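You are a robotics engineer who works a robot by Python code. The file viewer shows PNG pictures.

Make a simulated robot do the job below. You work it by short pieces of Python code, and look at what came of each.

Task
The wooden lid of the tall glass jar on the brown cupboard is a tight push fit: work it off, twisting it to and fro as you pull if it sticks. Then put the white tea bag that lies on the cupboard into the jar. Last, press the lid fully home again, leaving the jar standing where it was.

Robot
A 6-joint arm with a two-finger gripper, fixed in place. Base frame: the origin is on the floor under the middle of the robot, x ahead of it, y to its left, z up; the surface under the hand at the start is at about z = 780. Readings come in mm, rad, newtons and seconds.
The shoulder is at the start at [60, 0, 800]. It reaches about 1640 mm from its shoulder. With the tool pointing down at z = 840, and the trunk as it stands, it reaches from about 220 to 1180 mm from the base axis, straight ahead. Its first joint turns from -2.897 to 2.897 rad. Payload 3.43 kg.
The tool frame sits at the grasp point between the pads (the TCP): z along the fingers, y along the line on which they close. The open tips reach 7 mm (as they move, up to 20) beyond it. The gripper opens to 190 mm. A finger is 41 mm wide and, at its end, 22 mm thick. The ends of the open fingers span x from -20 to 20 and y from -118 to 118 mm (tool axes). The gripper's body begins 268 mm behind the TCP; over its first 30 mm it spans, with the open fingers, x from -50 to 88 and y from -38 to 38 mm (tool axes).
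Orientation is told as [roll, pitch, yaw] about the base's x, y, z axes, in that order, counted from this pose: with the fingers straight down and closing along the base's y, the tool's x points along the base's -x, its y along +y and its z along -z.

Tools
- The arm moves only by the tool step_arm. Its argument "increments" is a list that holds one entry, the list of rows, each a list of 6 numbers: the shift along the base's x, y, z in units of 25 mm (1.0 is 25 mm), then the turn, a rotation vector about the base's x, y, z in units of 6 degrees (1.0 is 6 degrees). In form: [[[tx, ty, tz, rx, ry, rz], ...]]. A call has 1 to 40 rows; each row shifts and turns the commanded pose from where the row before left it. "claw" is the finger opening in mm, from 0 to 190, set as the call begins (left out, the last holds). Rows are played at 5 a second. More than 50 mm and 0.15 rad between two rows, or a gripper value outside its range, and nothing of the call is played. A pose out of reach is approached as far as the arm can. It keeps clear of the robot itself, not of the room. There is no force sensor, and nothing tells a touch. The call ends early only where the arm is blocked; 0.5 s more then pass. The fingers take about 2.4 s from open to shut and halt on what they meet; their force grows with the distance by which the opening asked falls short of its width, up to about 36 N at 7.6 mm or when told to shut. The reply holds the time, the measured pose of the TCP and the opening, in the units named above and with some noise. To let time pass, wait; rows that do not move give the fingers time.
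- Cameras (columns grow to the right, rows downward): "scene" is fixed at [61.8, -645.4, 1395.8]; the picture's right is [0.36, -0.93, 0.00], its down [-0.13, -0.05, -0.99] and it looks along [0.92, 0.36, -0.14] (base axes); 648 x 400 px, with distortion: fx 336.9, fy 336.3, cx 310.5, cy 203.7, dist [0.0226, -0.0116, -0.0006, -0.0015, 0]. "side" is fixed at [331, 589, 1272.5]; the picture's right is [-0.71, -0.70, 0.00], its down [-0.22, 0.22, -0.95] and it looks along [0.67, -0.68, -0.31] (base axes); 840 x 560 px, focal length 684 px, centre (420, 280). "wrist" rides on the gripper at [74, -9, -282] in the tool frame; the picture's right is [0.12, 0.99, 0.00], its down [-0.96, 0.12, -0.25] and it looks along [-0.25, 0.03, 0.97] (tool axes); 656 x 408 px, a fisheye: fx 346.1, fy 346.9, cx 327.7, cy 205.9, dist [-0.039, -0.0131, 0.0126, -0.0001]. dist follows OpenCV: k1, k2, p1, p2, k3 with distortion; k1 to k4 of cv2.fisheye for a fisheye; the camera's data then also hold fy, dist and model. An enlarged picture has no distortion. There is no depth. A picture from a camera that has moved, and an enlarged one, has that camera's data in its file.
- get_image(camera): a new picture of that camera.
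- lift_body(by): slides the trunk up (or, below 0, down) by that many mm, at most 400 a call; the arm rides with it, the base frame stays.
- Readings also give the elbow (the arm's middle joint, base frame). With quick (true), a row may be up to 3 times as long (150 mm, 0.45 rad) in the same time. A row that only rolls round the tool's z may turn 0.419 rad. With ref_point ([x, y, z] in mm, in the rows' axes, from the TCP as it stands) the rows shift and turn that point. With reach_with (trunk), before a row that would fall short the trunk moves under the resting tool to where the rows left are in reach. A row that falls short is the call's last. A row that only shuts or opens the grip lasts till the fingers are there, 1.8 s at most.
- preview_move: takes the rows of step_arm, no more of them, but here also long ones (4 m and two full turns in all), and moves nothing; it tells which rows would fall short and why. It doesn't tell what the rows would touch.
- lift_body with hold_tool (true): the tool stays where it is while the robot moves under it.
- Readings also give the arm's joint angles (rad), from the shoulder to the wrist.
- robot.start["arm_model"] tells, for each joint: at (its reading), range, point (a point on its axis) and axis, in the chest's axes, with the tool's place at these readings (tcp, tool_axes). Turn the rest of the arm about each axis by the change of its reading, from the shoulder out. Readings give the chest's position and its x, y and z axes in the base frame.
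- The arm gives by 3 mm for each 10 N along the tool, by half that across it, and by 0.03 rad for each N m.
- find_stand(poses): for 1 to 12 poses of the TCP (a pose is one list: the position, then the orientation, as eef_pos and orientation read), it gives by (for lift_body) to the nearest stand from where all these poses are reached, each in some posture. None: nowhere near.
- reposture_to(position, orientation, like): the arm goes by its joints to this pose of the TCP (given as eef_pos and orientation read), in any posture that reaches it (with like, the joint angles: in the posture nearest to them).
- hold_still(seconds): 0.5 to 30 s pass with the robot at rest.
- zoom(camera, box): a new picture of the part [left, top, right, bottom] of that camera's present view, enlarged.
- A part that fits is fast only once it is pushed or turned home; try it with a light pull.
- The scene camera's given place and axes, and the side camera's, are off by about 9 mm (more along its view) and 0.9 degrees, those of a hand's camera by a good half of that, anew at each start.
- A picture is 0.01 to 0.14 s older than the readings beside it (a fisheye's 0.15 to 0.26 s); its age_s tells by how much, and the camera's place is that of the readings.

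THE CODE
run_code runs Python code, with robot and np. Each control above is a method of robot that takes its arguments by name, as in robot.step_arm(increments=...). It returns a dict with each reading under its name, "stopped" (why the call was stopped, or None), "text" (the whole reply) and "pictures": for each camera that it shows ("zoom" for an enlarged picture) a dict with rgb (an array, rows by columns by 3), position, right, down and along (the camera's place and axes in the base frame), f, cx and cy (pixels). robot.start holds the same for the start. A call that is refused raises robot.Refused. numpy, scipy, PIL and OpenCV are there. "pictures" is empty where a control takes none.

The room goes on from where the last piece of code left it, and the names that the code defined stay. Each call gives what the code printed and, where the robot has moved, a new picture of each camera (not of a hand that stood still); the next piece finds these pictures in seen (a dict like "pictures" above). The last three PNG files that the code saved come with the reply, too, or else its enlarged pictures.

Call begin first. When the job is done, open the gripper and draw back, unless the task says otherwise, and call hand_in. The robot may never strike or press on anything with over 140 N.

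Request:
begin()

```text
The code runs in /workdir/runs/start0.
clock: 0.0
eef_pos: [781.6, 8.8, 1177.5]
orientation: [0.001, -0.001, 0.002]
width: 190.2
joint angles: [-0.012, 0.248, 0.0, 1.183, 0.0, 1.71, 0.012]
elbow: [281.1, 3.9, 1473.4]
trunk travel left (down, up): [-175.0, 65.0]
chest position: [-0.1, -0.4, 800.2]
chest axes: [[1.0, 0.0004, -0.0001], [-0.0004, 1.0, -0.0001], [0.0001, 0.0001, 1.0]]
at 0 s; pictures: scene, wrist, side
```

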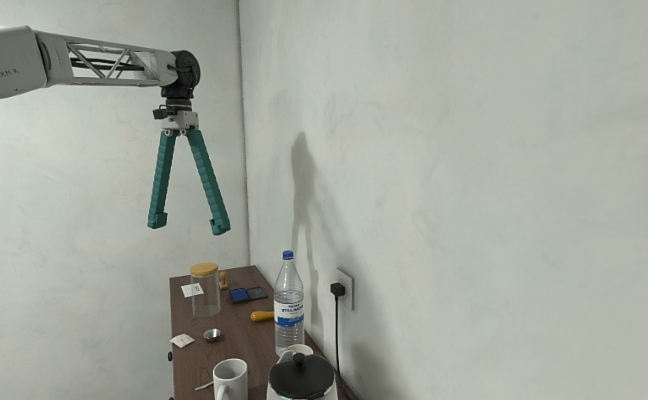

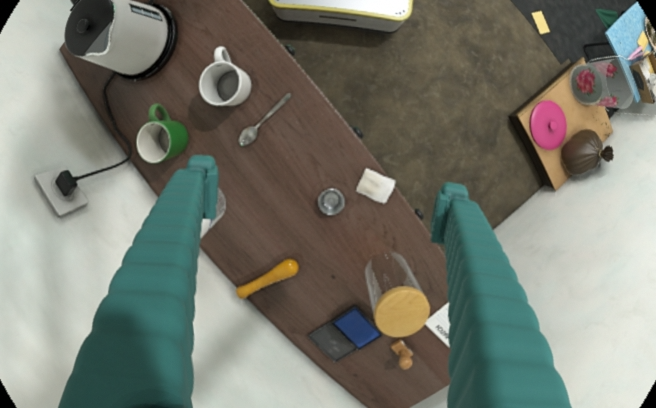

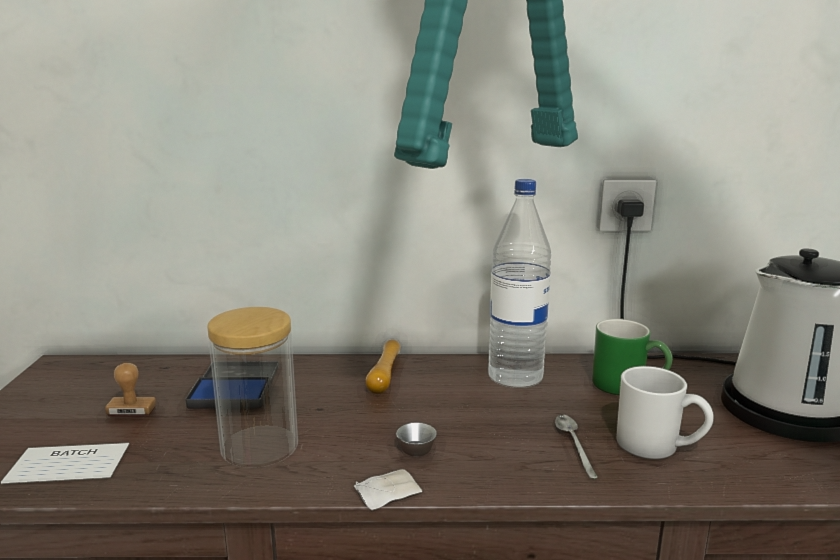

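```python
import json
s=robot.start
print({k:v for k,v in s.items() if k not in('pictures',)})
for k,p in s['pictures'].items():
    print(k,{a:b for a,b in p.items() if a!='rgb'})
from PIL import Image
z=robot.zoom(camera='side',box=[170,290,350,480]); Image.fromarray(z['pictures']['zoom']['rgb']).save('a.png'); print(z['text']); print({a:b for a,b in z['pictures']['zoom'].items() if a!='rgb'})
z=robot.zoom(camera='side',box=[330,410,460,520]); Image.fromarray(z['pictures']['zoom']['rgb']).save('b.png')
z=robot.zoom(camera='scene',box=[150,245,280,360]); Image.fromarray(z['pictures']['zoom']['rgb']).save('c.png')
```

```text
{'stopped': None, 'text': 'clock: 0.0\neef_pos: [781.6, 8.8, 1177.5]\norientation: [0.001, -0.001, 0.002]\nwidth: 190.2\njoint angles: [-0.012, 0.248, 0.0, 1.183, 0.0, 1.71, 0.012]\nelbow: [281.1, 3.9, 1473.4]\ntrunk travel left (down, up): [-175.0, 65.0]\nchest position: [-0.1, -0.4, 800.2]\nchest axes: [[1.0, 0.0004, -0.0001], [-0.0004, 1.0, -0.0001], [0.0001, 0.0001, 1.0]]', 'clock': 0.0, 'eef_pos': [781.6, 8.8, 1177.5], 'orientation': [0.001, -0.001, 0.002], 'width': 190.2, 'joint angles': [-0.012, 0.248, 0.0, 1.183, 0.0, 1.71, 0.012], 'elbow': [281.1, 3.9, 1473.4], 'trunk travel left (down, up)': [-175.0, 65.0], 'chest position': [-0.1, -0.4, 800.2], 'chest axes': [[1.0, 0.0004, -0.0001], [-0.0004, 1.0, -0.0001], [0.0001, 0.0001, 1.0]], 'arm_model': {'at': [-0.01239, 0.24819, 0.0, 1.18298, 0.0, 1.71042, 0.01204], 'range': [[-2.86234, 2.86234], [-1.46608, 2.05949], [0.0, 0.0], [0.03491, 2.56563], [-2.86234, 2.86234], [-2.00713, 2.00713], [-3.00197, 3.00197]], 'point': [[60.0, 0.0, -214.3], [59.9, 0.0, 0.1], [112.1, 0.6, 205.9], [279.9, 2.7, 674.3], [435.6, 4.6, 744.3], [780.6, 8.9, 792.8], [780.6, 8.9, 722.8]], 'axis': [[0.0001, 0.0001, -1.0],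 [-0.0124, 0.9999, 0.0001], [0.0, 0.0, 0.0], [-0.0124, 0.9999, 0.0001], [0.9902, 0.0123, 0.1392], [-0.0124, 0.9999, 0.0], [0.0, 0.0, -1.0]], 'slides': [False, False, False, False, False, False, False], 'tcp': [780.6, 8.9, 377.8], 'tool_axes': [[-1.0, -0.0004, 0.0], [-0.0004, 1.0, 0.0], [0.0, 0.0, -1.0]]}}
scene {'position': array([  61.8, -645.4, 1395.8]), 'right': array([ 0.3623, -0.9321,  0.    ]), 'down': array([-0.1263, -0.0491, -0.9908]), 'along': array([ 0.9235,  0.3589, -0.1355]), 'f': 336.9, 'cx': 310.5, 'cy': 203.7, 'fy': 336.3, 'dist': array([ 0.0226, -0.0116, -0.0006, -0.0015,  0.    ]), 'model': 'radial', 'age_s': 0.082}
wrist {'position': array([7.0740e+02, 2.0000e-01, 1.4604e+03]), 'right': array([-1.183e-01,  9.930e-01, -7.000e-04]), 'down': array([0.962 , 0.1147, 0.248 ]), 'along': array([ 0.2463,  0.0287, -0.9687]), 'f': 346.1, 'cx': 327.7, 'cy': 205.9, 'fy': 346.9, 'dist': array([-0.039 , -0.0131,  0.0126, -0.0001]), 'model': 'fisheye', 'age_s': 0.226}
side {'position': array([ 331. ,  589. , 1272.5]), 'right': array([-0.7133, -0.7009,  0.    ]), 'down': array([-0.2194,  0.2232, -0.9498]), 'along': array([ 0.6657, -0.6774, -0.313 ]), 'f': 684.0, 'cx': 420.0, 'cy': 280.0, 'age_s': 0.079}
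2.95 times; it has an f, cx and cy of its own
{'position': array([ 331. ,  589. , 1272.5]), 'right': array([-0.7133, -0.7009,  0.    ]), 'down': array([-0.2194,  0.2232, -0.9498]), 'along': array([ 0.6657, -0.6774, -0.313 ]), 'f': 2016.1, 'cx': 891.6, 'cy': -29.5, 'age_s': 0.079}
at 0 s; pictures: a.png, b.png, c.png
```

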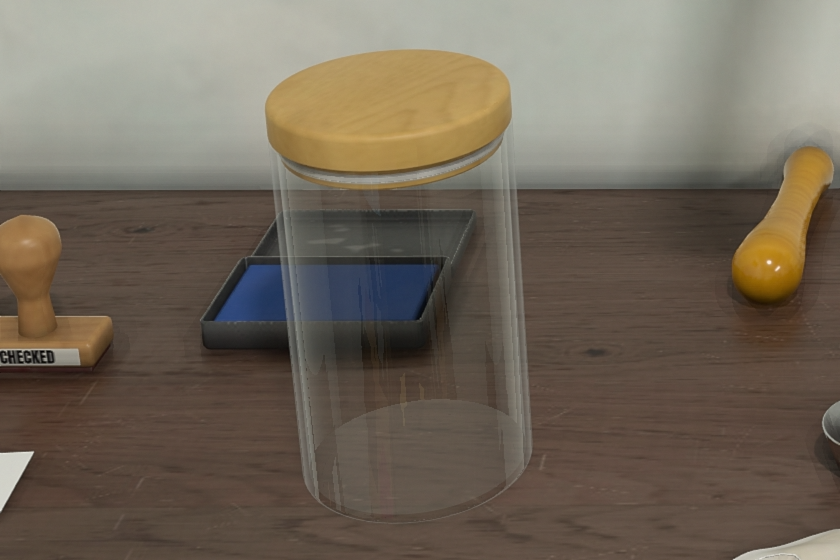

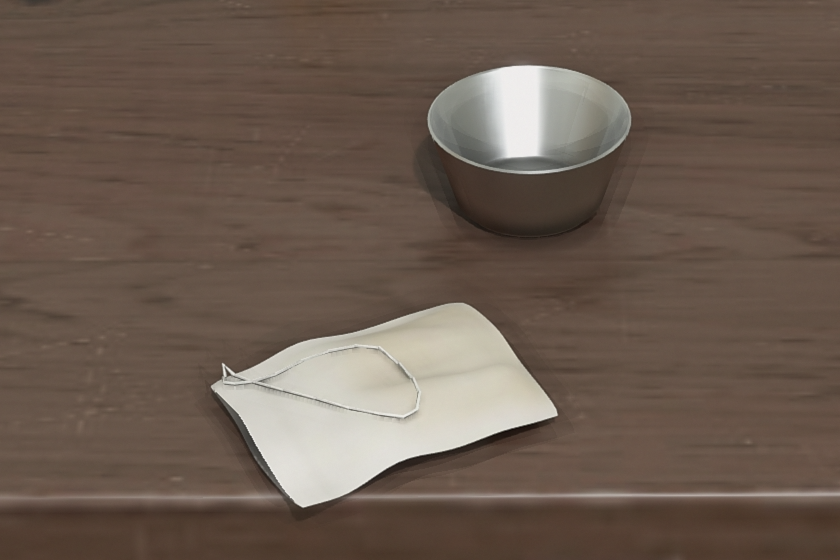

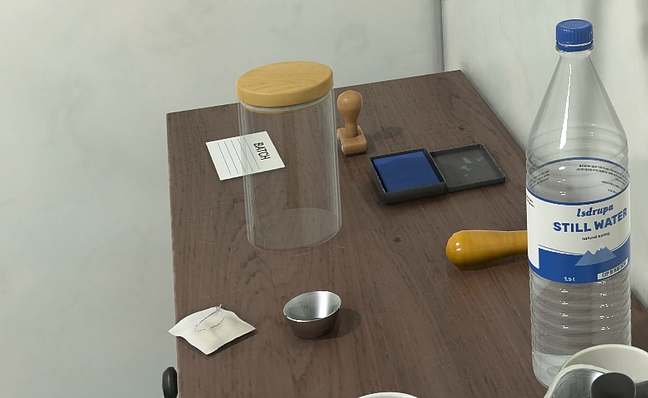

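```python
import cv2
from scipy.spatial.transform import Rotation as Rot
from scipy.optimize import least_squares
def Kmat(p): return np.array([[p['f'],0,p['cx']],[0,p.get('fy',p['f']),p['cy']],[0,0,1.]])
def Rm(p):
    M=np.array([p['right'],p['down'],p['along']],float)
    u,s,vt=np.linalg.svd(M); return u@vt
def ray(p,uv):
    uv=np.array(uv,float).reshape(-1,1,2)
    if p.get('model')=='fisheye': n=cv2.fisheye.undistortPoints(uv,Kmat(p),np.array(p['dist'],float))
    elif p.get('dist') is not None: n=cv2.undistortPoints(uv,Kmat(p),np.array(p['dist'],float))
    else: n=(uv-[p['cx'],p['cy']])/[p['f'],p.get('fy',p['f'])]
    n=n.reshape(-1,2); d=np.c_[n,np.ones(len(n))]@Rm(p)
    d/=np.linalg.norm(d,axis=1)[:,None]
    return d[0] if len(d)==1 else d
def proj(p,X):
    X=np.array(X,float).reshape(-1,3); c=(X-p['position'])@Rm(p).T
    if p.get('model')=='fisheye': uv=cv2.fisheye.projectPoints(c.reshape(-1,1,3),np.zeros(3),np.zeros(3),Kmat(p),np.array(p['dist'],float))[0]
    elif p.get('dist') is not None: uv=cv2.projectPoints(c,np.zeros(3),np.zeros(3),Kmat(p),np.array(p['dist'],float))[0]
    else: uv=c[:,:2]/c[:,2:]*[p['f'],p.get('fy',p['f'])]+[p['cx'],p['cy']]
    uv=uv.reshape(-1,2); return uv[0] if len(uv)==1 else uv
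def onz(p,uv,z):
    d=ray(p,uv); o=np.array(p['position'])
    return o+d*((z-o[2])/d[...,2])[...,None]
def tri(obs):
    A=np.zeros((3,3));b=np.zeros(3)
    for p,uv in obs:
        d=ray(p,uv);M=np.eye(3)-np.outer(d,d);A+=M;b+=M@p['position']
    X=np.linalg.solve(A,b)
    return X,[float(np.linalg.norm(np.cross(X-p['position'],ray(p,uv)))) for p,uv in obs]
def zoom(cam,box,name=None):
    z=robot.zoom(camera=cam,box=[int(v) for v in box])['pictures']['zoom']
    if name: Image.fromarray(z['rgb']).save(name)
    return z
np.set_printoptions(precision=2,suppress=True)
P0=robot.start['pictures']
print('lid',tri([(P0['side'],(249.5,320.5)),(P0['wrist'],(403,313)),(P0['scene'],(204,267))]))
print('bag',tri([(P0['side'],(388,487)),(P0['wrist'],(376,186)),(P0['scene'],(182,340))]))
print('cup',tri([(P0['side'],(416,432)),(P0['wrist'],(331,202)),(P0['scene'],(212,333))]))
print('jarbase',tri([(P0['side'],(259,445)),(P0['scene'],(206,308))]))
print('bottlecap',tri([(P0['side'],(525,181)),(P0['scene'],(288,251))]))
zw=zoom('wrist',[320,140,470,370],'a.png')
```

```text
lid (array([1026.03,  167.2 ,  972.7 ]), [15.031183237768863, 22.187802149835946, 29.164240982931297])
bag (array([841.9 , 112.97, 800.3 ]), [16.048032293790428, 17.76437590518164, 24.800844081354967])
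cup (array([880.57,  26.58, 820.49]), [15.724373334840475, 18.38125538403788, 25.29238144830945])
jarbase (array([1048.58,  173.41,  803.88]), [24.458023682699242, 24.458023682699377])
bottlecap (array([ 928.97, -235.98, 1109.72]), [15.066537404276449, 15.066537404276097])
at 0 s; pictures: a.png
```

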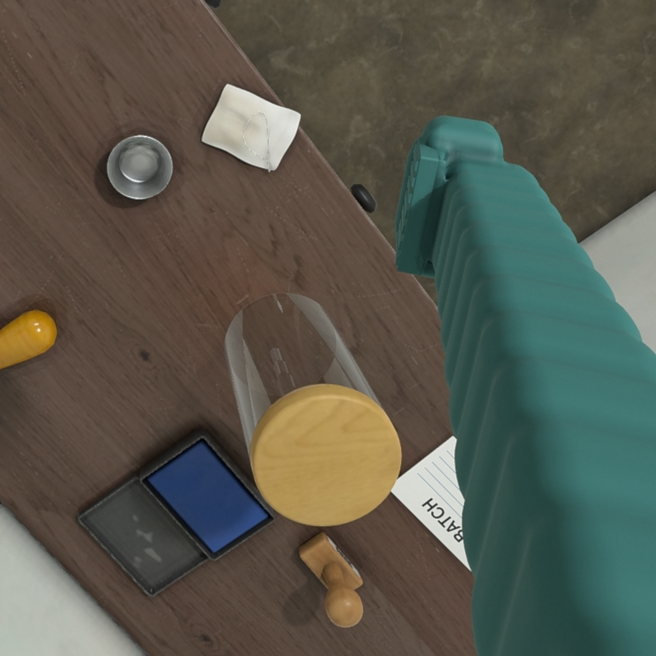

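```python
R0=np.diag([-1.,1,-1])
def Rof(o): return Rot.from_euler('xyz',o).as_matrix()@R0
S={'pos':np.array(s['eef_pos']),'R':Rof([0,0,0]),'last':s}
def brief(r):
    print('t',r['clock'],'pos',r['eef_pos'],'ori',r['orientation'],'w',r['width'],'stop',r['stopped'],'| cmd',S['pos'])
def play(rows,claw=None,quiet=False,**kw):
    rows=np.array(rows,float)
    args=dict(increments=[rows.tolist()],**kw)
    if claw is not None: args['claw']=float(claw)
    r=robot.step_arm(**args)
    for w in rows:
        S['pos']=S['pos']+w[:3]*25
        S['R']=Rot.from_rotvec(w[3:]*np.radians(6)).as_matrix()@S['R']
    S['last']=r
    if not quiet or r['stopped']: brief(r)
    if r['stopped']: print(r['text'])
    return r
def go(pos=None,yaw=None,R=None,claw=None,step=25,rstep=6,extra=0,quiet=False):
    pos=S['pos'] if pos is None else np.array(pos,float)
    if R is None: R=S['R'] if yaw is None else Rof([0,0,np.radians(yaw)])
    d=pos-S['pos']; rv=Rot.from_matrix(R@S['R'].T).as_rotvec()
    n=int(max(1,np.ceil(np.linalg.norm(d)/step),np.ceil(np.degrees(np.linalg.norm(rv))/rstep)))
    rows=[list(d/n/25)+list(np.degrees(rv)/n/6)]*n+[[0]*6]*extra
    while rows:
        r=play(rows[:40],claw,quiet or len(rows)>40); rows=rows[40:]
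        if r['stopped']: break
    return r
views=[]
def snap(cam='wrist',name=None):
    r=robot.get_image(camera=cam)
    p=dict(r['pictures'][cam]); p['r']={k:v for k,v in r.items() if k!='pictures'}
    if name: Image.fromarray(p['rgb']).save(name)
    return p
r=go([900,130,1150],0,extra=2)
print(r['text']); print(r['pictures'].keys())
p=snap(); print(p['r'])
```

```text
t 2.2 pos [900.4, 130.7, 1151.8] ori [0.001, -0.001, 0.002] w 190.2 stop None | cmd [ 900.  130. 1150.]
clock: 2.2
eef_pos: [900.4, 130.7, 1151.8]
orientation: [0.001, -0.001, 0.002]
width: 190.2
joint angles: [-0.155, 0.466, 0.0, 0.89, 0.0, 1.787, 0.155]
elbow: [415.3, 57.2, 1412.1]
joints allow a turn about the tool's z of: [2.793, -3.142]
trunk travel left (down, up): [-175.0, 65.0]
chest position: [-0.1, -0.3, 800.2]
chest axes: [[1.0, 0.0, -0.0001], [0.0, 1.0, -0.0001], [0.0001, 0.0001, 1.0]]
dict_keys([])
{'stopped': None, 'text': 'taken', 'taken': ''}
at 2 s; pictures: scene, wrist, side
```

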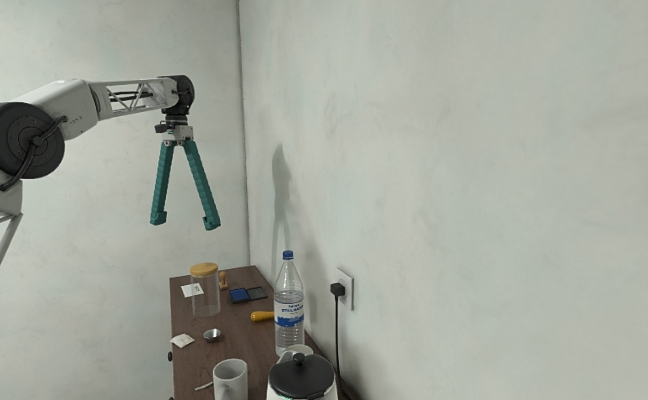

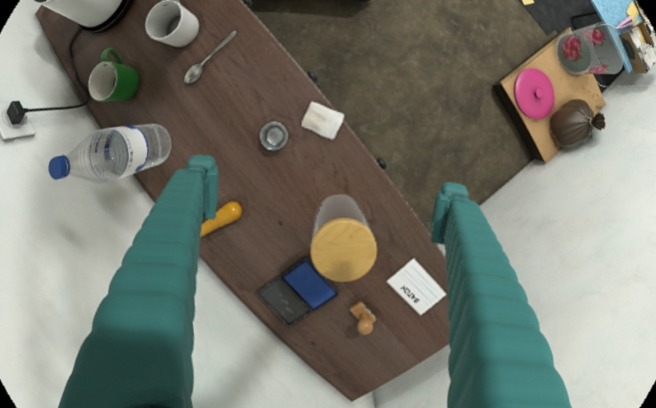

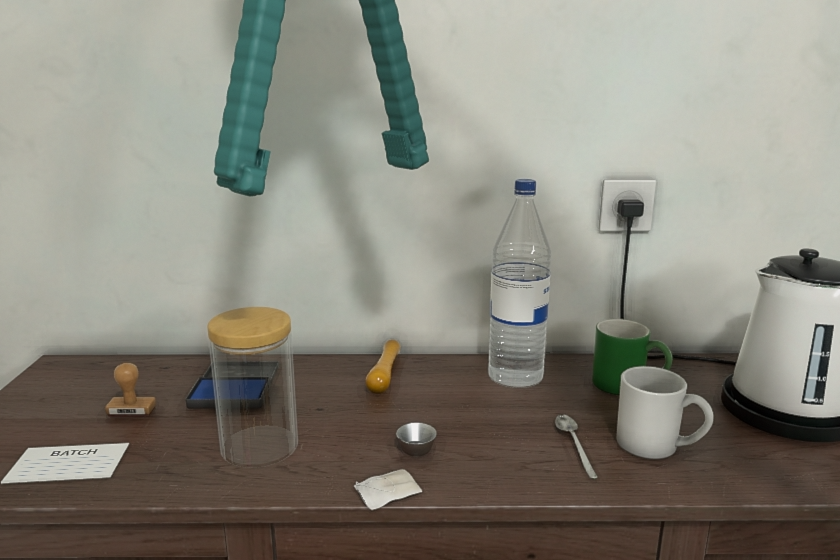

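```python
def view(box=[150,20,500,370],n=4):
    r=robot.hold_still(seconds=0.5)
    ps=[snap() for i in range(n)]
    z=zoom('wrist',box)
    zs=zoom('side',[0,0,840,560]) if False else snap('side')
    v=dict(ps=ps,z=z,r=r,side=zs,cmd=(S['pos'].copy(),S['R'].copy()))
    views.append(v); return v
v=view()
for p in v['ps']+[v['z']]: print(p['position'],np.round(p['along'],4).tolist(),np.round(p['right'],4).tolist(),p['f'],p['cx'],p['cy'],p['rgb'].shape)
for pos,yaw in [([980,170,1060],0),([860,140,1050],0),([900,160,1060],45),([930,180,1060],90),([1000,220,1080],45),([960,150,1060],-45),([920,130,1060],-90),([880,120,1080],-45),([940,160,1060],0)]:
    go(pos,yaw,extra=1)
    view()
ims=[cv2.resize(v['z']['rgb'],(400,400)) for v in views]
Image.fromarray(np.vstack([np.hstack(ims[:5]),np.hstack(ims[5:10])])).save('a.png')
```

```text
[ 828.5  121.2 1434.9] [0.2441, 0.03, -0.9693] [-0.1207, 0.9927, 0.0002] 346.1 327.7 205.9 (408, 656, 3)
[ 828.5  121.2 1434.9] [0.2441, 0.03, -0.9693] [-0.1207, 0.9927, 0.0002] 346.1 327.7 205.9 (408, 656, 3)
[ 828.5  121.2 1434.9] [0.2441, 0.03, -0.9693] [-0.1207, 0.9927, 0.0002] 346.1 327.7 205.9 (408, 656, 3)
[ 828.5  121.2 1434.9] [0.2441, 0.03, -0.9693] [-0.1207, 0.9927, 0.0002] 346.1 327.7 205.9 (408, 656, 3)
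[ 828.5  121.2 1434.9] [0.2441, 0.03, -0.9693] [-0.1207, 0.9927, 0.0002] 507.9 334.3 353.4 (656, 656, 3)
t 4.4 pos [980.8, 174.3, 1060.2] ori [-0.001, 0.003, 0.0] w 190.2 stop None | cmd [ 980.  170. 1060.]
t 6.6 pos [859.8, 141.2, 1051.3] ori [-0.001, -0.002, -0.001] w 190.2 stop None | cmd [ 860.  140. 1050.]
t 9.1 pos [898.6, 159.8, 1059.7] ori [0.0, -0.001, 0.789] w 190.2 stop None | cmd [ 900.  160. 1060.]
t 11.5 pos [927.1, 180.6, 1059.8] ori [0.003, 0.003, 1.577] w 190.2 stop None | cmd [ 930.  180. 1060.]
t 14.0 pos [997.6, 220.6, 1079.7] ori [-0.002, 0.002, 0.781] w 190.2 stop None | cmd [1000.  220. 1080.]
t 18.1 pos [958.0, 151.1, 1059.1] ori [0.001, 0.001, -0.79] w 190.2 stop None | cmd [ 960.  150. 1060.]
t 20.5 pos [917.9, 129.4, 1059.7] ori [0.005, -0.002, -1.576] w 190.2 stop None | cmd [ 920.  130. 1060.]
t 23.0 pos [877.5, 121.5, 1079.2] ori [0.003, -0.004, -0.782] w 190.2 stop None | cmd [ 880.  120. 1080.]
t 25.7 pos [938.3, 159.1, 1056.6] ori [-0.004, 0.002, 0.005] w 190.2 stop None | cmd [ 940.  160. 1060.]
at 26 s; pictures: scene, wrist, side, a.png
```

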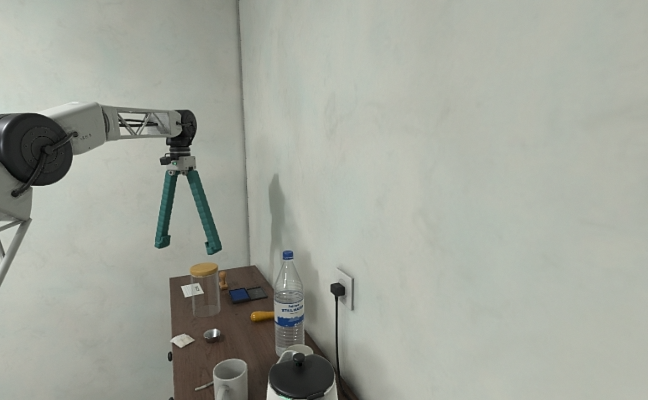

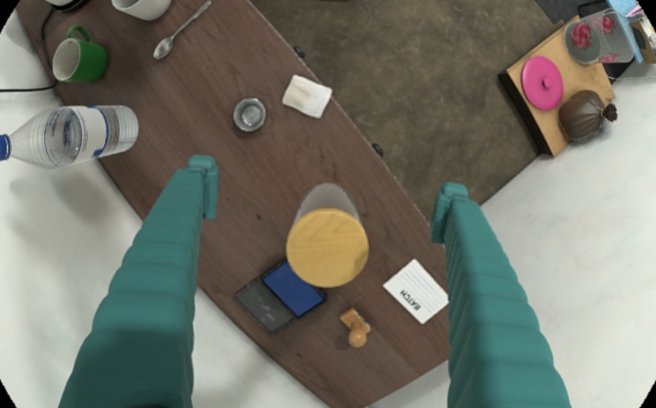

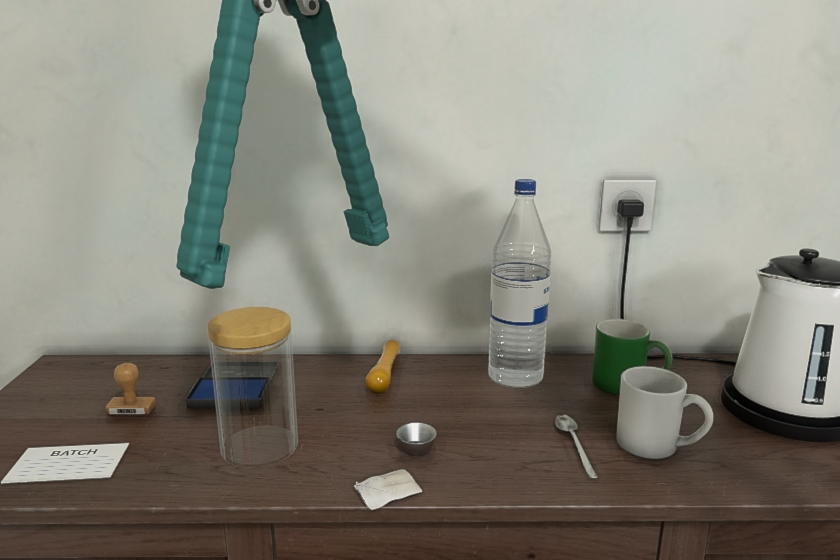

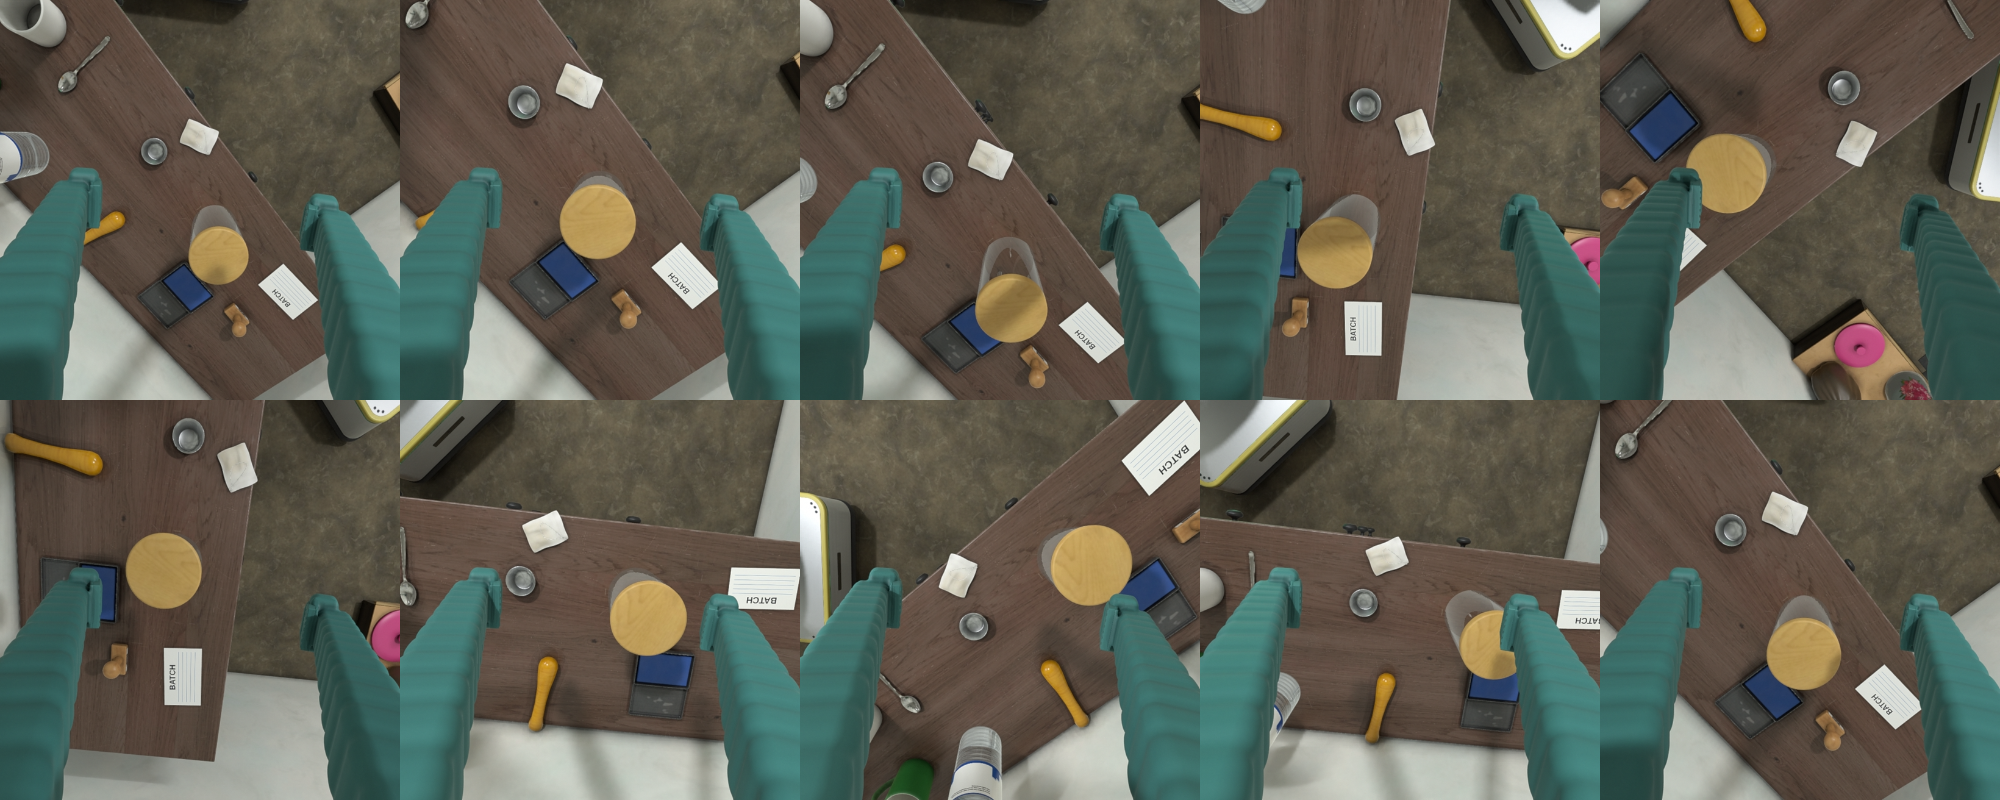

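```python
sift=cv2.SIFT_create(contrastThreshold=0.01)
def feats(p):
    rgb=p['rgb']; g=cv2.cvtColor(rgb,cv2.COLOR_RGB2GRAY)
    r,gg,b=[rgb[...,i].astype(int) for i in range(3)]
    m=((gg>r+12)&(b>r+8)).astype(np.uint8); m=cv2.dilate(m,np.ones((21,21)))
    g=cv2.createCLAHE(3,(6,6)).apply(g)
    k,d=sift.detectAndCompute(g,(1-m)*255)
    return np.array([x.pt for x in k]),d
F=[feats(v['z']) for v in views]
print([len(f[0]) for f in F])
bf=cv2.BFMatcher()
pairs=[]
for i in range(len(views)):
  for j in range(i+1,len(views)):
    ms=bf.knnMatch(F[i][1],F[j][1],k=2)
    for a,b in ms:
        if a.distance<0.7*b.distance:
            X,e=tri([(views[i]['z'],F[i][0][a.queryIdx]),(views[j]['z'],F[j][0][a.trainIdx])])
            if max(e)<12 and -200<X[2]<1100: pairs.append((i,a.queryIdx,j,a.trainIdx))
print(len(pairs))
par={}
def find(x):
    while par.setdefault(x,x)!=x: x=par[x]
    return x
for i,a,j,b in pairs: par[find((i,a))]=find((j,b))
tr={}
for x in list(par): tr.setdefault(find(x),[]).append(x)
tracks=[t for t in tr.values() if len(t)>=3 and len({x[0] for x in t})==len(t)]
print(len(tracks))
def corr(p,d,e=None):
    q=dict(p); M=Rm(p)
    q['position']=np.array(p['position'])+M.T@d[:3]
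    M2=Rot.from_rotvec(d[3:]).as_matrix().T@M
    if e is not None:
        q['position']=q['position']+e[:3]; M2=M2@Rot.from_rotvec(e[3:]).as_matrix().T
    q['right'],q['down'],q['along']=M2; return q
obs=np.array([(ti,i,*F[i][0][a]) for ti,t in enumerate(tracks) for i,a in t])
def resid_c(cams,obs,nt,ret=False):
    ti=obs[:,0].astype(int);vi=obs[:,1].astype(int)
    D=np.zeros((len(obs),3));O=D.copy()
    for i,c in enumerate(cams):
        m=vi==i
        if m.sum(): D[m]=ray(c,obs[m,2:]);O[m]=c['position']
    M=np.eye(3)-D[:,:,None]*D[:,None,:]
    A=np.zeros((nt,3,3));b=np.zeros((nt,3));np.add.at(A,ti,M);np.add.at(b,ti,np.einsum('nij,nj->ni',M,O))
    X=np.linalg.solve(A+1e-9*np.eye(3),b[...,None])[...,0]
    V=X[ti]-O; e=np.cross(V/np.linalg.norm(V,axis=1)[:,None],D)*508
    return (e,X) if ret else e
nv=len(views)
def cams_of(x): return [corr(v['z'],x[:6]*[1,1,1,.001,.001,.001],x[6+6*i:12+6*i]*[1,1,1,.001,.001,.001]) for i,v in enumerate(views[:nv])]
def fun(x):
    return np.r_[resid_c(cams_of(x),obs,len(tracks)).ravel()/0.5,x[:3]/4,x[3:6]/7,(x[6:].reshape(-1,6)/[.5,.5,.5,1.2,1.2,1.2]).ravel()]
sol=least_squares(fun,np.zeros(6+6*nv),loss='soft_l1',max_nfev=30)
e,X=resid_c(cams_of(sol.x),obs,len(tracks),True)
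en=np.linalg.norm(e,axis=1); print(np.percentile(en,[50,80,95]))
bad=set(obs[en>1.2,0]); obs=obs[[o[0] not in bad for o in obs]]
sol=least_squares(fun,sol.x,max_nfev=30)
e,X=resid_c(cams_of(sol.x),obs,len(tracks),True)
print(len(obs),np.percentile(np.linalg.norm(e,axis=1),[50,80,95]))
print(sol.x[:6]); print(sol.x[6:].reshape(-1,6)); print(np.sqrt(np.diag(np.linalg.inv(sol.jac.T@sol.jac)))[:6])
Xg=X[np.unique(obs[:,0]).astype(int)]
print(np.histogram(Xg[:,2],bins=np.arange(760,820,3)))
T=Xg[(Xg[:,2]>765)&(Xg[:,2]<800)]; print(np.median(T[:,2]), np.median(Xg[Xg[:,2]<100,2]))
```

```text
[6130, 6655, 6981, 6364, 5899, 5936, 5827, 6117, 5599, 6826]
37729
4775
[0.17 0.33 0.64]
22224 [0.17 0.32 0.56]
[ 0.38  4.88  1.94 -5.42  1.88  7.59]
[[-0.56  0.04 -0.39 -0.09 -1.15 -0.57]
 [-0.03  0.19 -0.33 -0.78 -0.05 -0.74]
 [-0.11  0.18 -0.05  0.28 -0.21 -0.62]
 [ 0.4   0.39 -0.04 -0.58  0.94  0.45]
 [ 0.51  0.22  0.48 -0.35  0.46  1.27]
 [-0.64  0.42 -0.08 -0.07 -1.26  1.08]
 [ 0.69 -0.48 -0.22  0.35  1.13 -0.45]
 [ 0.75  0.28  0.28 -1.1   0.55 -1.7 ]
 [-0.67 -0.6  -0.49  0.65  0.26  2.7 ]
 [-0.34 -0.64  0.84  1.76  0.09 -1.64]]
[0.26 1.01 3.87 0.52 0.89 2.89]
(array([  2,  23, 115, 595, 868, 231,  80,  28,  23,  16,   5,   4,   1,
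         2,   4,   0,   0,   0,   0]), array([760, 763, 766, 769, 772, 775, 778, 781, 784, 787, 790, 793, 796,
       799, 802, 805, 808, 811, 814, 817]))
772.6165313903 -12.030879920079501
at 26 s; pictures: none, as the robot has not moved
```

```python
def plane(T):
    w=np.ones(len(T),bool)
    for k in range(5):
        A=np.c_[T[:,0]-950,T[:,1]-100,np.ones(len(T))]; c=np.linalg.lstsq(A[w],T[w,2],rcond=None)[0]; r=T[:,2]-A@c; w=abs(r)<2*r[w].std()
    return c*[1000,1000,1],r[w].std()
print(plane(T),plane(Xg[abs(Xg[:,2])<60]))
DW=sol.x[:6]*[1,1,1,.001,.001,.001]
CW=cams_of(sol.x)
def lidpts(p):
    rgb=p['rgb'].astype(float); hsv=cv2.cvtColor(p['rgb'],cv2.COLOR_RGB2HSV)
    m=((hsv[...,0]>=15)&(hsv[...,0]<=26)&(hsv[...,1]>95)&(hsv[...,2]>105)).astype(np.uint8)
    m=cv2.morphologyEx(m,cv2.MORPH_OPEN,np.ones((3,3)))
    cs,_=cv2.findContours(m,cv2.RETR_EXTERNAL,cv2.CHAIN_APPROX_NONE)
    c=max(cs,key=cv2.contourArea); return c.reshape(-1,2).astype(float)
th=np.linspace(0,2*np.pi,120,endpoint=False)
def cyl_hull(p,x,y,z0,z1,r):
    P=np.vstack([np.c_[x+r*np.cos(th),y+r*np.sin(th),np.full(len(th),z)] for z in(z0,z1)])
    return cv2.convexHull(proj(p,P).astype(np.float32))
def hullres(p,pts,*a):
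    h=cyl_hull(p,*a); return np.array([cv2.pointPolygonTest(h,(float(u),float(v)),True) for u,v in pts])-0.5
LP=[lidpts(c)[::4] for c in CW]
def f(x): return np.concatenate([hullres(c,l,x[0],x[1],x[2]-x[4],x[2],x[3]) for c,l in zip(CW,LP)])
sl=least_squares(f,[1020,175,950,47,15],loss='cauchy',diff_step=None,x_scale=1,jac=lambda x:np.array([(f(x+0.2*e)-f(x-0.2*e))/0.4 for e in np.eye(5)]).T)
print(sl.x,np.percentile(abs(sl.fun),[50,80]))
zoom('side',[160,190,400,350],'a.png'); zoom('wrist',[160,140,260,240],'b.png');zoom('scene',[130,210,240,280],'c.png');
```

```text
(array([  0.21,   0.3 , 772.48]), np.float64(1.469726641778313)) (array([  0.01,   0.53, -12.17]), np.float64(3.577155907414564))
[1026.81  170.74  949.65   50.42   11.71] [0.39 0.81]
at 26 s; pictures: a.png, b.png, c.png
```

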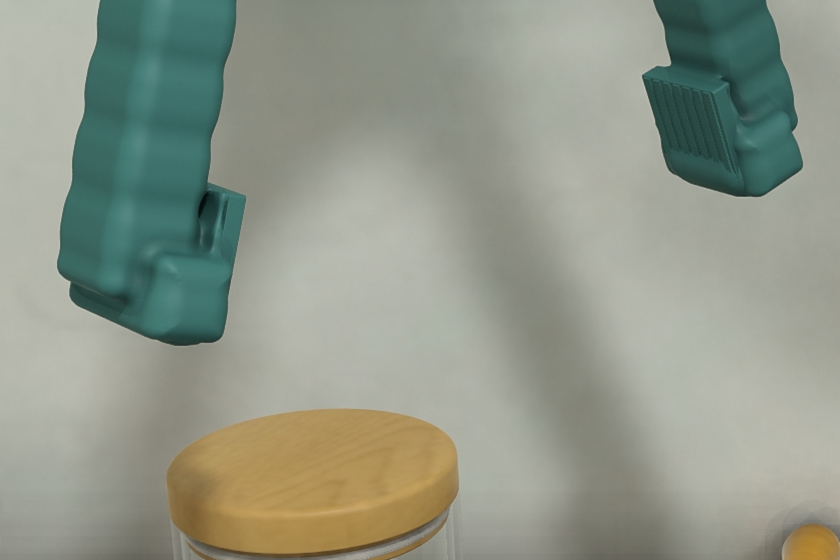

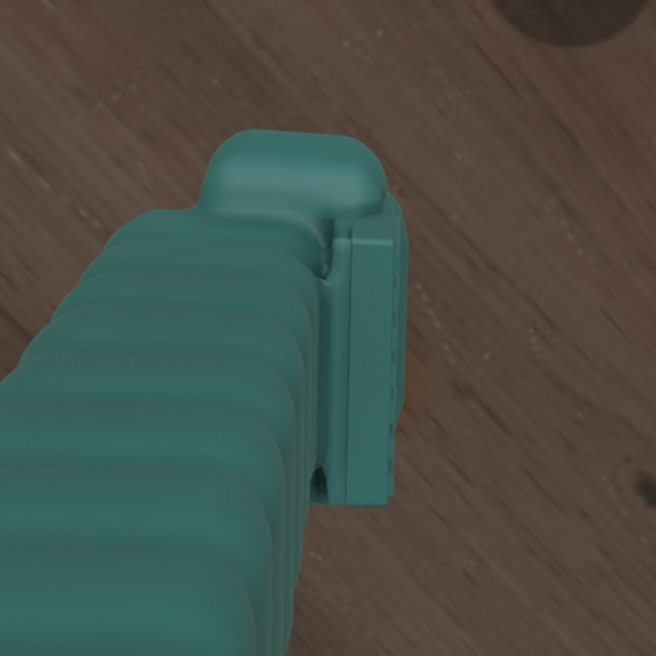

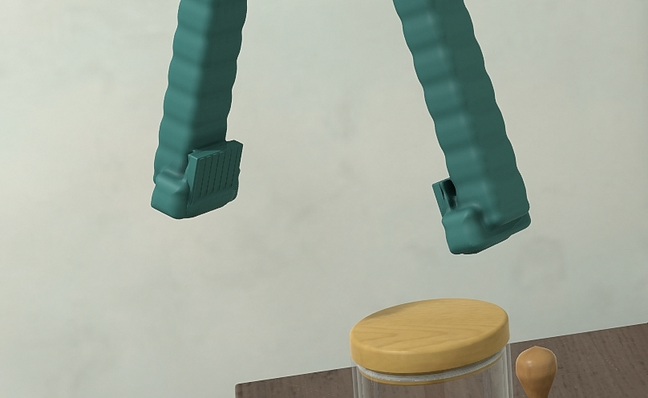

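```python
go([860,200,1030],-45,claw=100,extra=8)
robot.hold_still(seconds=1)
G={}
def sidebox(X,h=60,cam=None):
    u,v=proj(cam or P0['side'],X); return [u-1.5*h,v-h,u+1.5*h,v+h]
b=sidebox(S['pos']+[0,0,-5],60)
for w,n in[(100,'a.png'),(50,'b.png'),(0,'c.png')]:
    r=play([[0]*6]*8,claw=w)
    G[w]=(r,zoom('side',b,n),zoom('wrist',[230,110,430,310]),zoom('scene',sidebox(S['pos'],40,P0['scene'])))
print(b,{k:v for k,v in G[0][1].items() if k!='rgb'})
```

```text
t 29.4 pos [858.4, 201.1, 1028.5] ori [0.002, -0.001, -0.782] w 99.4 stop None | cmd [ 860.  200. 1030.]
t 32.1 pos [858.4, 201.0, 1028.5] ori [0.002, -0.001, -0.782] w 99.4 stop None | cmd [ 860.  200. 1030.]
t 34.7 pos [858.1, 201.3, 1030.0] ori [0.002, -0.001, -0.782] w 50.1 stop None | cmd [ 860.  200. 1030.]
t 37.3 pos [858.1, 199.4, 1027.8] ori [0.002, -0.001, -0.782] w 0.1 stop None | cmd [ 860.  200. 1030.]
[np.float64(226.71381531239763), np.float64(251.75321151151155), np.float64(406.7138153123976), np.float64(371.75321151151155)] {'position': array([ 331. ,  589. , 1272.5]), 'right': array([-0.71, -0.7 ,  0.  ]), 'down': array([-0.22,  0.22, -0.95]), 'along': array([ 0.67, -0.68, -0.31]), 'f': 3192.2, 'cx': 905.3, 'cy': 135.3, 'age_s': 0.069}
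at 37 s; pictures: scene, wrist, side, a.png, b.png, c.png
```

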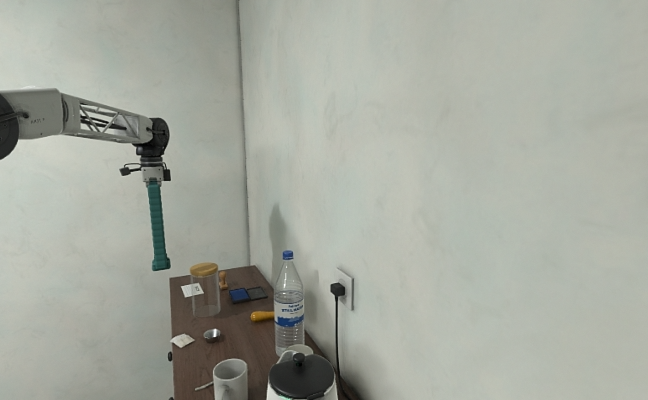

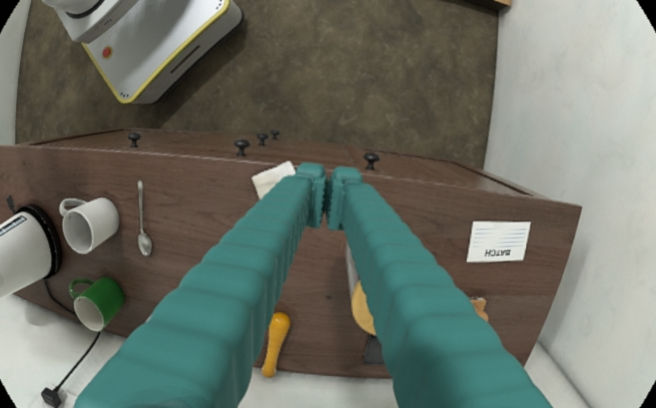

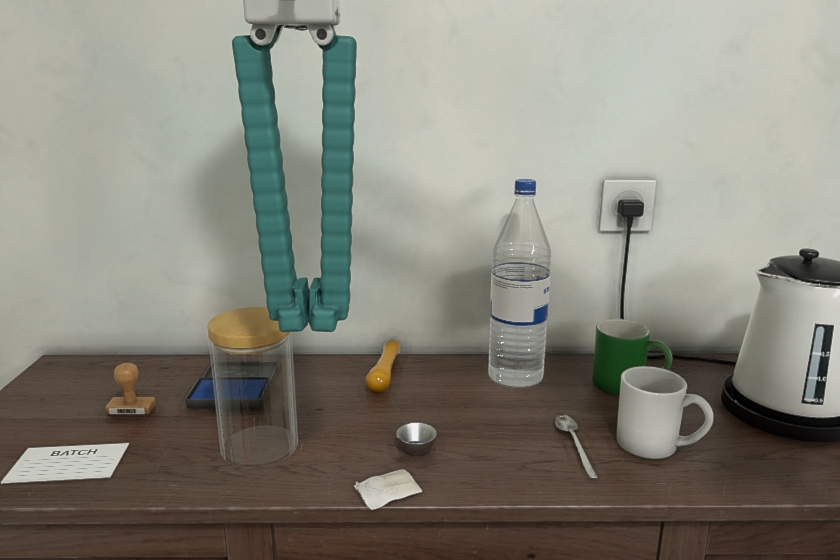

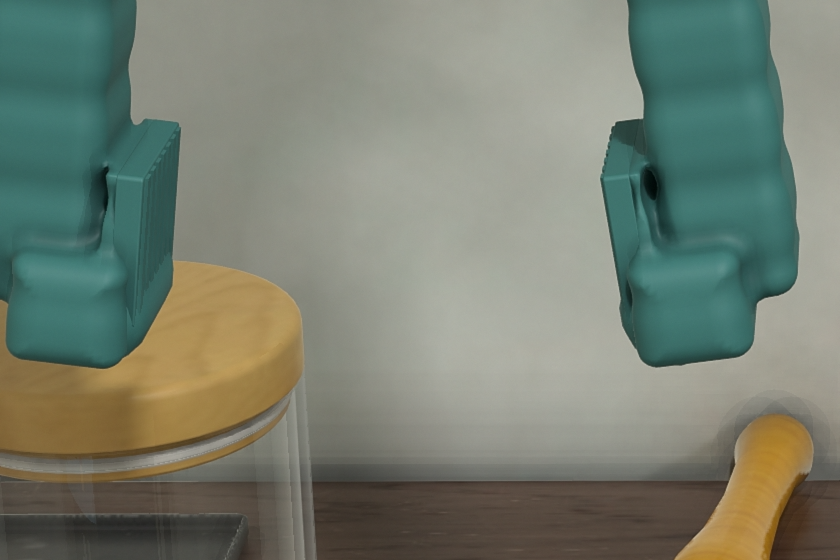

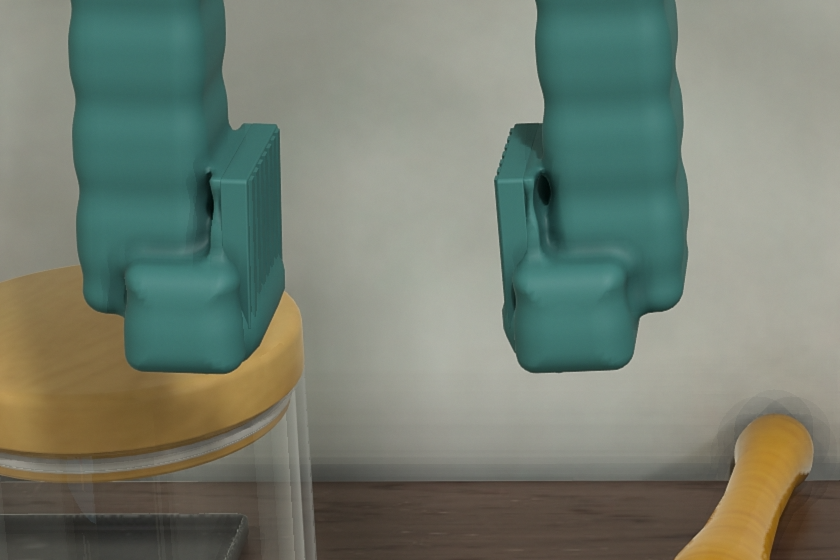

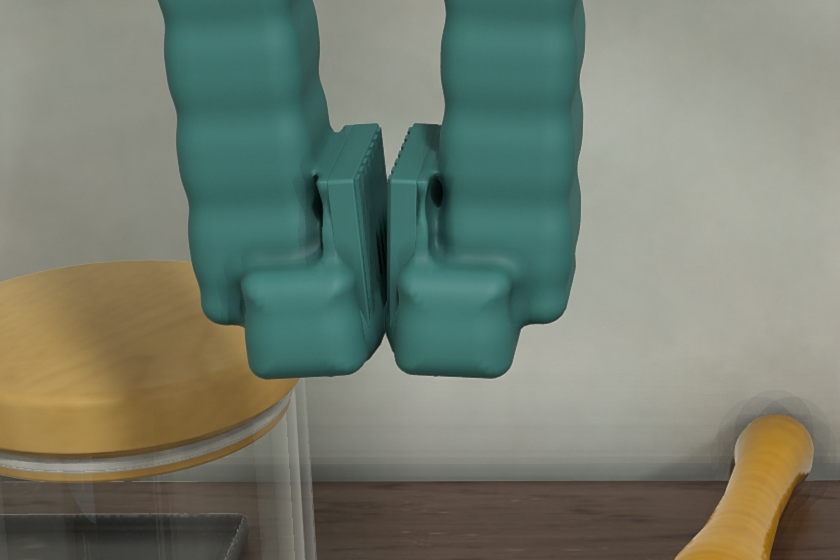

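```python
for i in range(5):
    r=robot.hold_still(seconds=0.5); p=snap(); print(r['eef_pos'],r['orientation'],r['joint angles'],p['position'])
ZT=772.5
def rect(p,x0=700,x1=1300,y0=-200,y1=400,res=0.6,z=None):
    z=ZT if z is None else z
    xs=np.arange(x0,x1,res);ys=np.arange(y0,y1,res)
    XX,YY=np.meshgrid(xs,ys); uv=proj(p,np.c_[XX.ravel(),YY.ravel(),np.full(XX.size,z)]).reshape(*XX.shape,2).astype(np.float32)
    return cv2.remap(p['rgb'],uv[...,0],uv[...,1],cv2.INTER_CUBIC),uv
SZ=[zoom('side',b) for b in([0,340,330,560],[230,340,560,560],[460,340,790,560])]
m=[]
for sz in SZ:
    ia,uva=rect(sz); ka,da=feats({'rgb':ia})
    for c in [CW[1],CW[2],CW[3],CW[5],CW[6],CW[8]]:
        ib,uvb=rect(c); kb,db=feats({'rgb':cv2.GaussianBlur(ib,(0,0),0.7)})
        for a,b in bf.knnMatch(da,db,k=2):
            if a.distance<0.8*b.distance and np.linalg.norm(ka[a.queryIdx]-kb[a.trainIdx])<130:
                u=uva[int(round(ka[a.queryIdx][1])),int(round(ka[a.queryIdx][0]))]
                u0=(u-[sz['cx'],sz['cy']])/sz['f']*684+[420,280]
                m.append([*u0,700+0.6*kb[a.trainIdx][0],-200+0.6*kb[a.trainIdx][1],ZT])
m=np.array(m);print(len(m))
H,inl=cv2.findHomography(m[:,2:4],m[:,:2],cv2.RANSAC,1.0);print(inl.sum()); mi=m[inl.ravel()>0]
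sc=np.array([1,1,1,.001,.001,.001])
ss=least_squares(lambda x:np.r_[(proj(corr(P0['side'],x*sc),mi[:,2:])-mi[:,:2]).ravel()/0.5,x[:3]/9,x[3:]/15],np.zeros(6),loss='soft_l1')
print(ss.x,np.std(ss.fun[:-6])*.5, mi[:,:2].min(0),mi[:,:2].max(0)); DS=ss.x*sc
g=corr(G[0][1],DS); print('tcp',proj(g,[858.3,200.6,1028.6]),'tip near edge',proj(g,np.array([858.3,200.6,1028.6-20])+np.array([-.707,.707,0])*18))
z=zoom('side',[190,295,320,385]); zc=corr(z,DS); im=z['rgb'].copy()
for zz in(949.65,938):
  for u in proj(zc,np.c_[1026.8+50.4*np.cos(th),170.7+50.4*np.sin(th),np.full(120,zz)]): cv2.circle(im,(int(u[0]),int(u[1])),1,(255,0,0),-1)
Image.fromarray(im).save('a.png')
```

```text
[858.1, 199.4, 1027.8] [0.002, -0.001, -0.782] [-0.248, 0.382, 0.0, 1.272, -0.003, 1.485, 1.03] [ 800.   247.6 1310.8]
[858.1, 199.4, 1027.8] [0.002, -0.001, -0.782] [-0.248, 0.382, 0.0, 1.272, -0.003, 1.485, 1.03] [ 800.   247.6 1310.8]
[858.1, 199.4, 1027.8] [0.002, -0.001, -0.782] [-0.248, 0.382, 0.0, 1.272, -0.003, 1.485, 1.03] [ 800.   247.6 1310.8]
[858.1, 199.4, 1027.8] [0.002, -0.001, -0.782] [-0.248, 0.382, 0.0, 1.272, -0.003, 1.485, 1.03] [ 800.   247.6 1310.8]
[858.1, 199.4, 1027.8] [0.002, -0.001, -0.782] [-0.248, 0.382, 0.0, 1.272, -0.003, 1.485, 1.03] [ 800.   247.6 1310.8]
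4344
3766
[ 7.28  2.59  1.   -5.78  1.31 -1.96] 0.2718819146258453 [ 17.27 359.35] [603.01 506.87]
tcp [386.25 239.37] tip near edge [378.66 357.12]
at 40 s; pictures: scene, wrist, side, a.png
```

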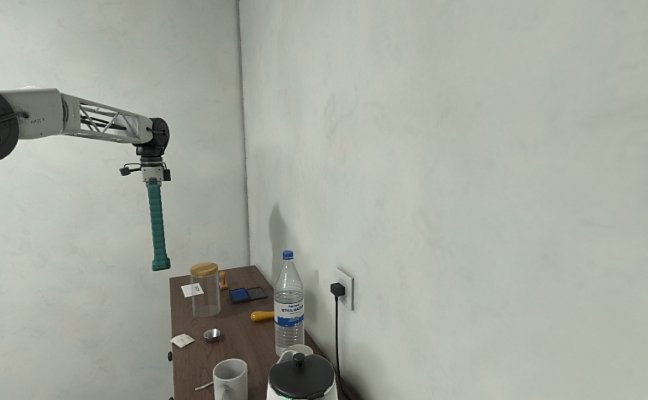

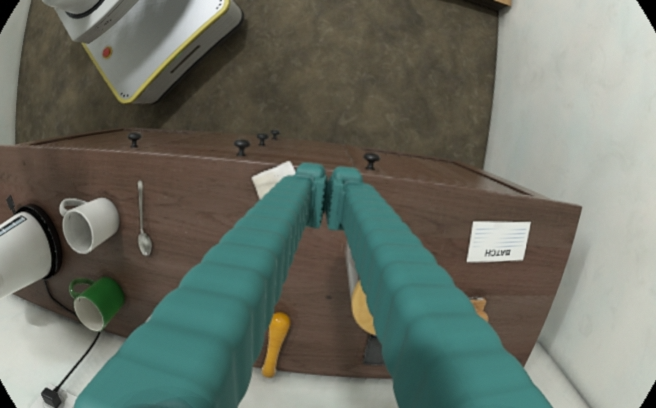

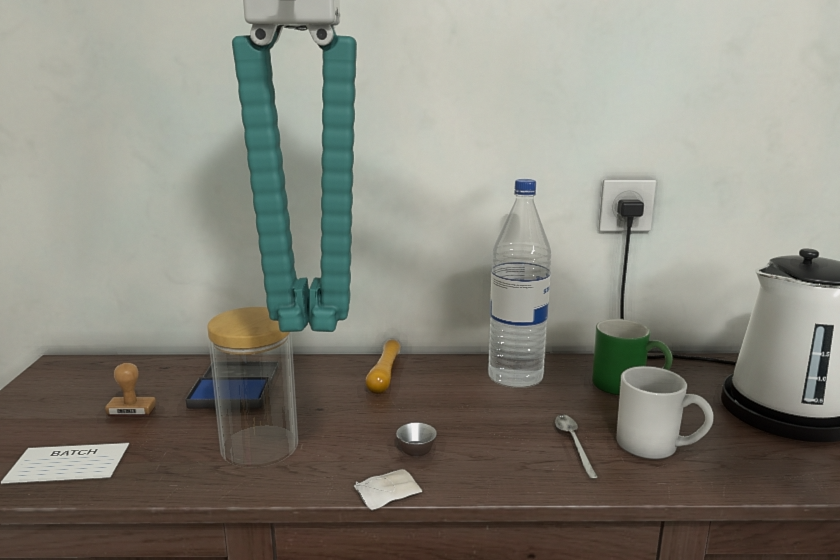

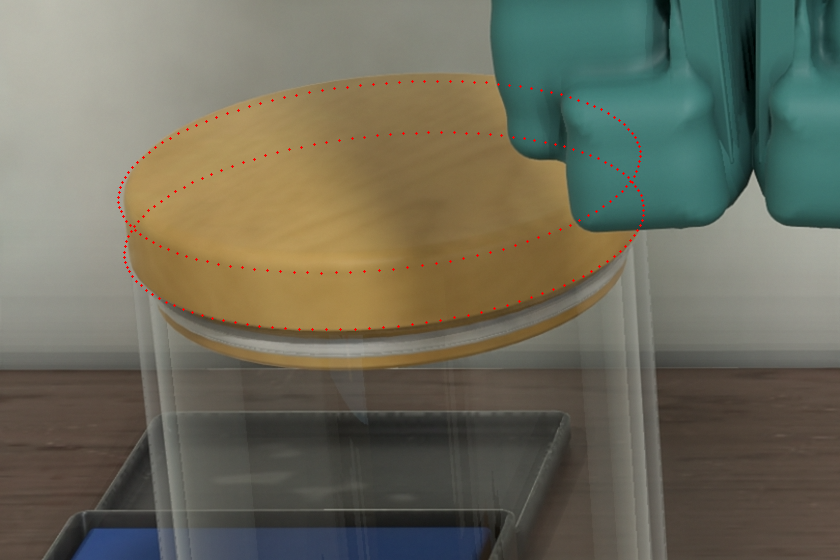

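```python
def topmap(c,z,x0=750,x1=1250,y0=-100,y1=400,res=0.5):
    im,_=rect(c,x0,x1,y0,y1,res,z); im=im.copy()
    for x in range(int(np.ceil(x0/50)*50),int(x1),50):
        cv2.line(im,(int((x-x0)/res),0),(int((x-x0)/res),im.shape[0]),(255,255,0),1); cv2.putText(im,str(x),(int((x-x0)/res)+2,14),0,.5,(255,255,255),1)
    for y in range(int(np.ceil(y0/50)*50),int(y1),50):
        cv2.line(im,(0,int((y-y0)/res)),(im.shape[1],int((y-y0)/res)),(255,255,0),1); cv2.putText(im,str(y),(2,int((y-y0)/res)-2),0,.5,(255,255,255),1)
    return im
Image.fromarray(topmap(CW[3],ZT)).save('a.png');Image.fromarray(topmap(CW[5],ZT)).save('b.png')
```

```text
at 40 s; pictures: a.png, b.png
```

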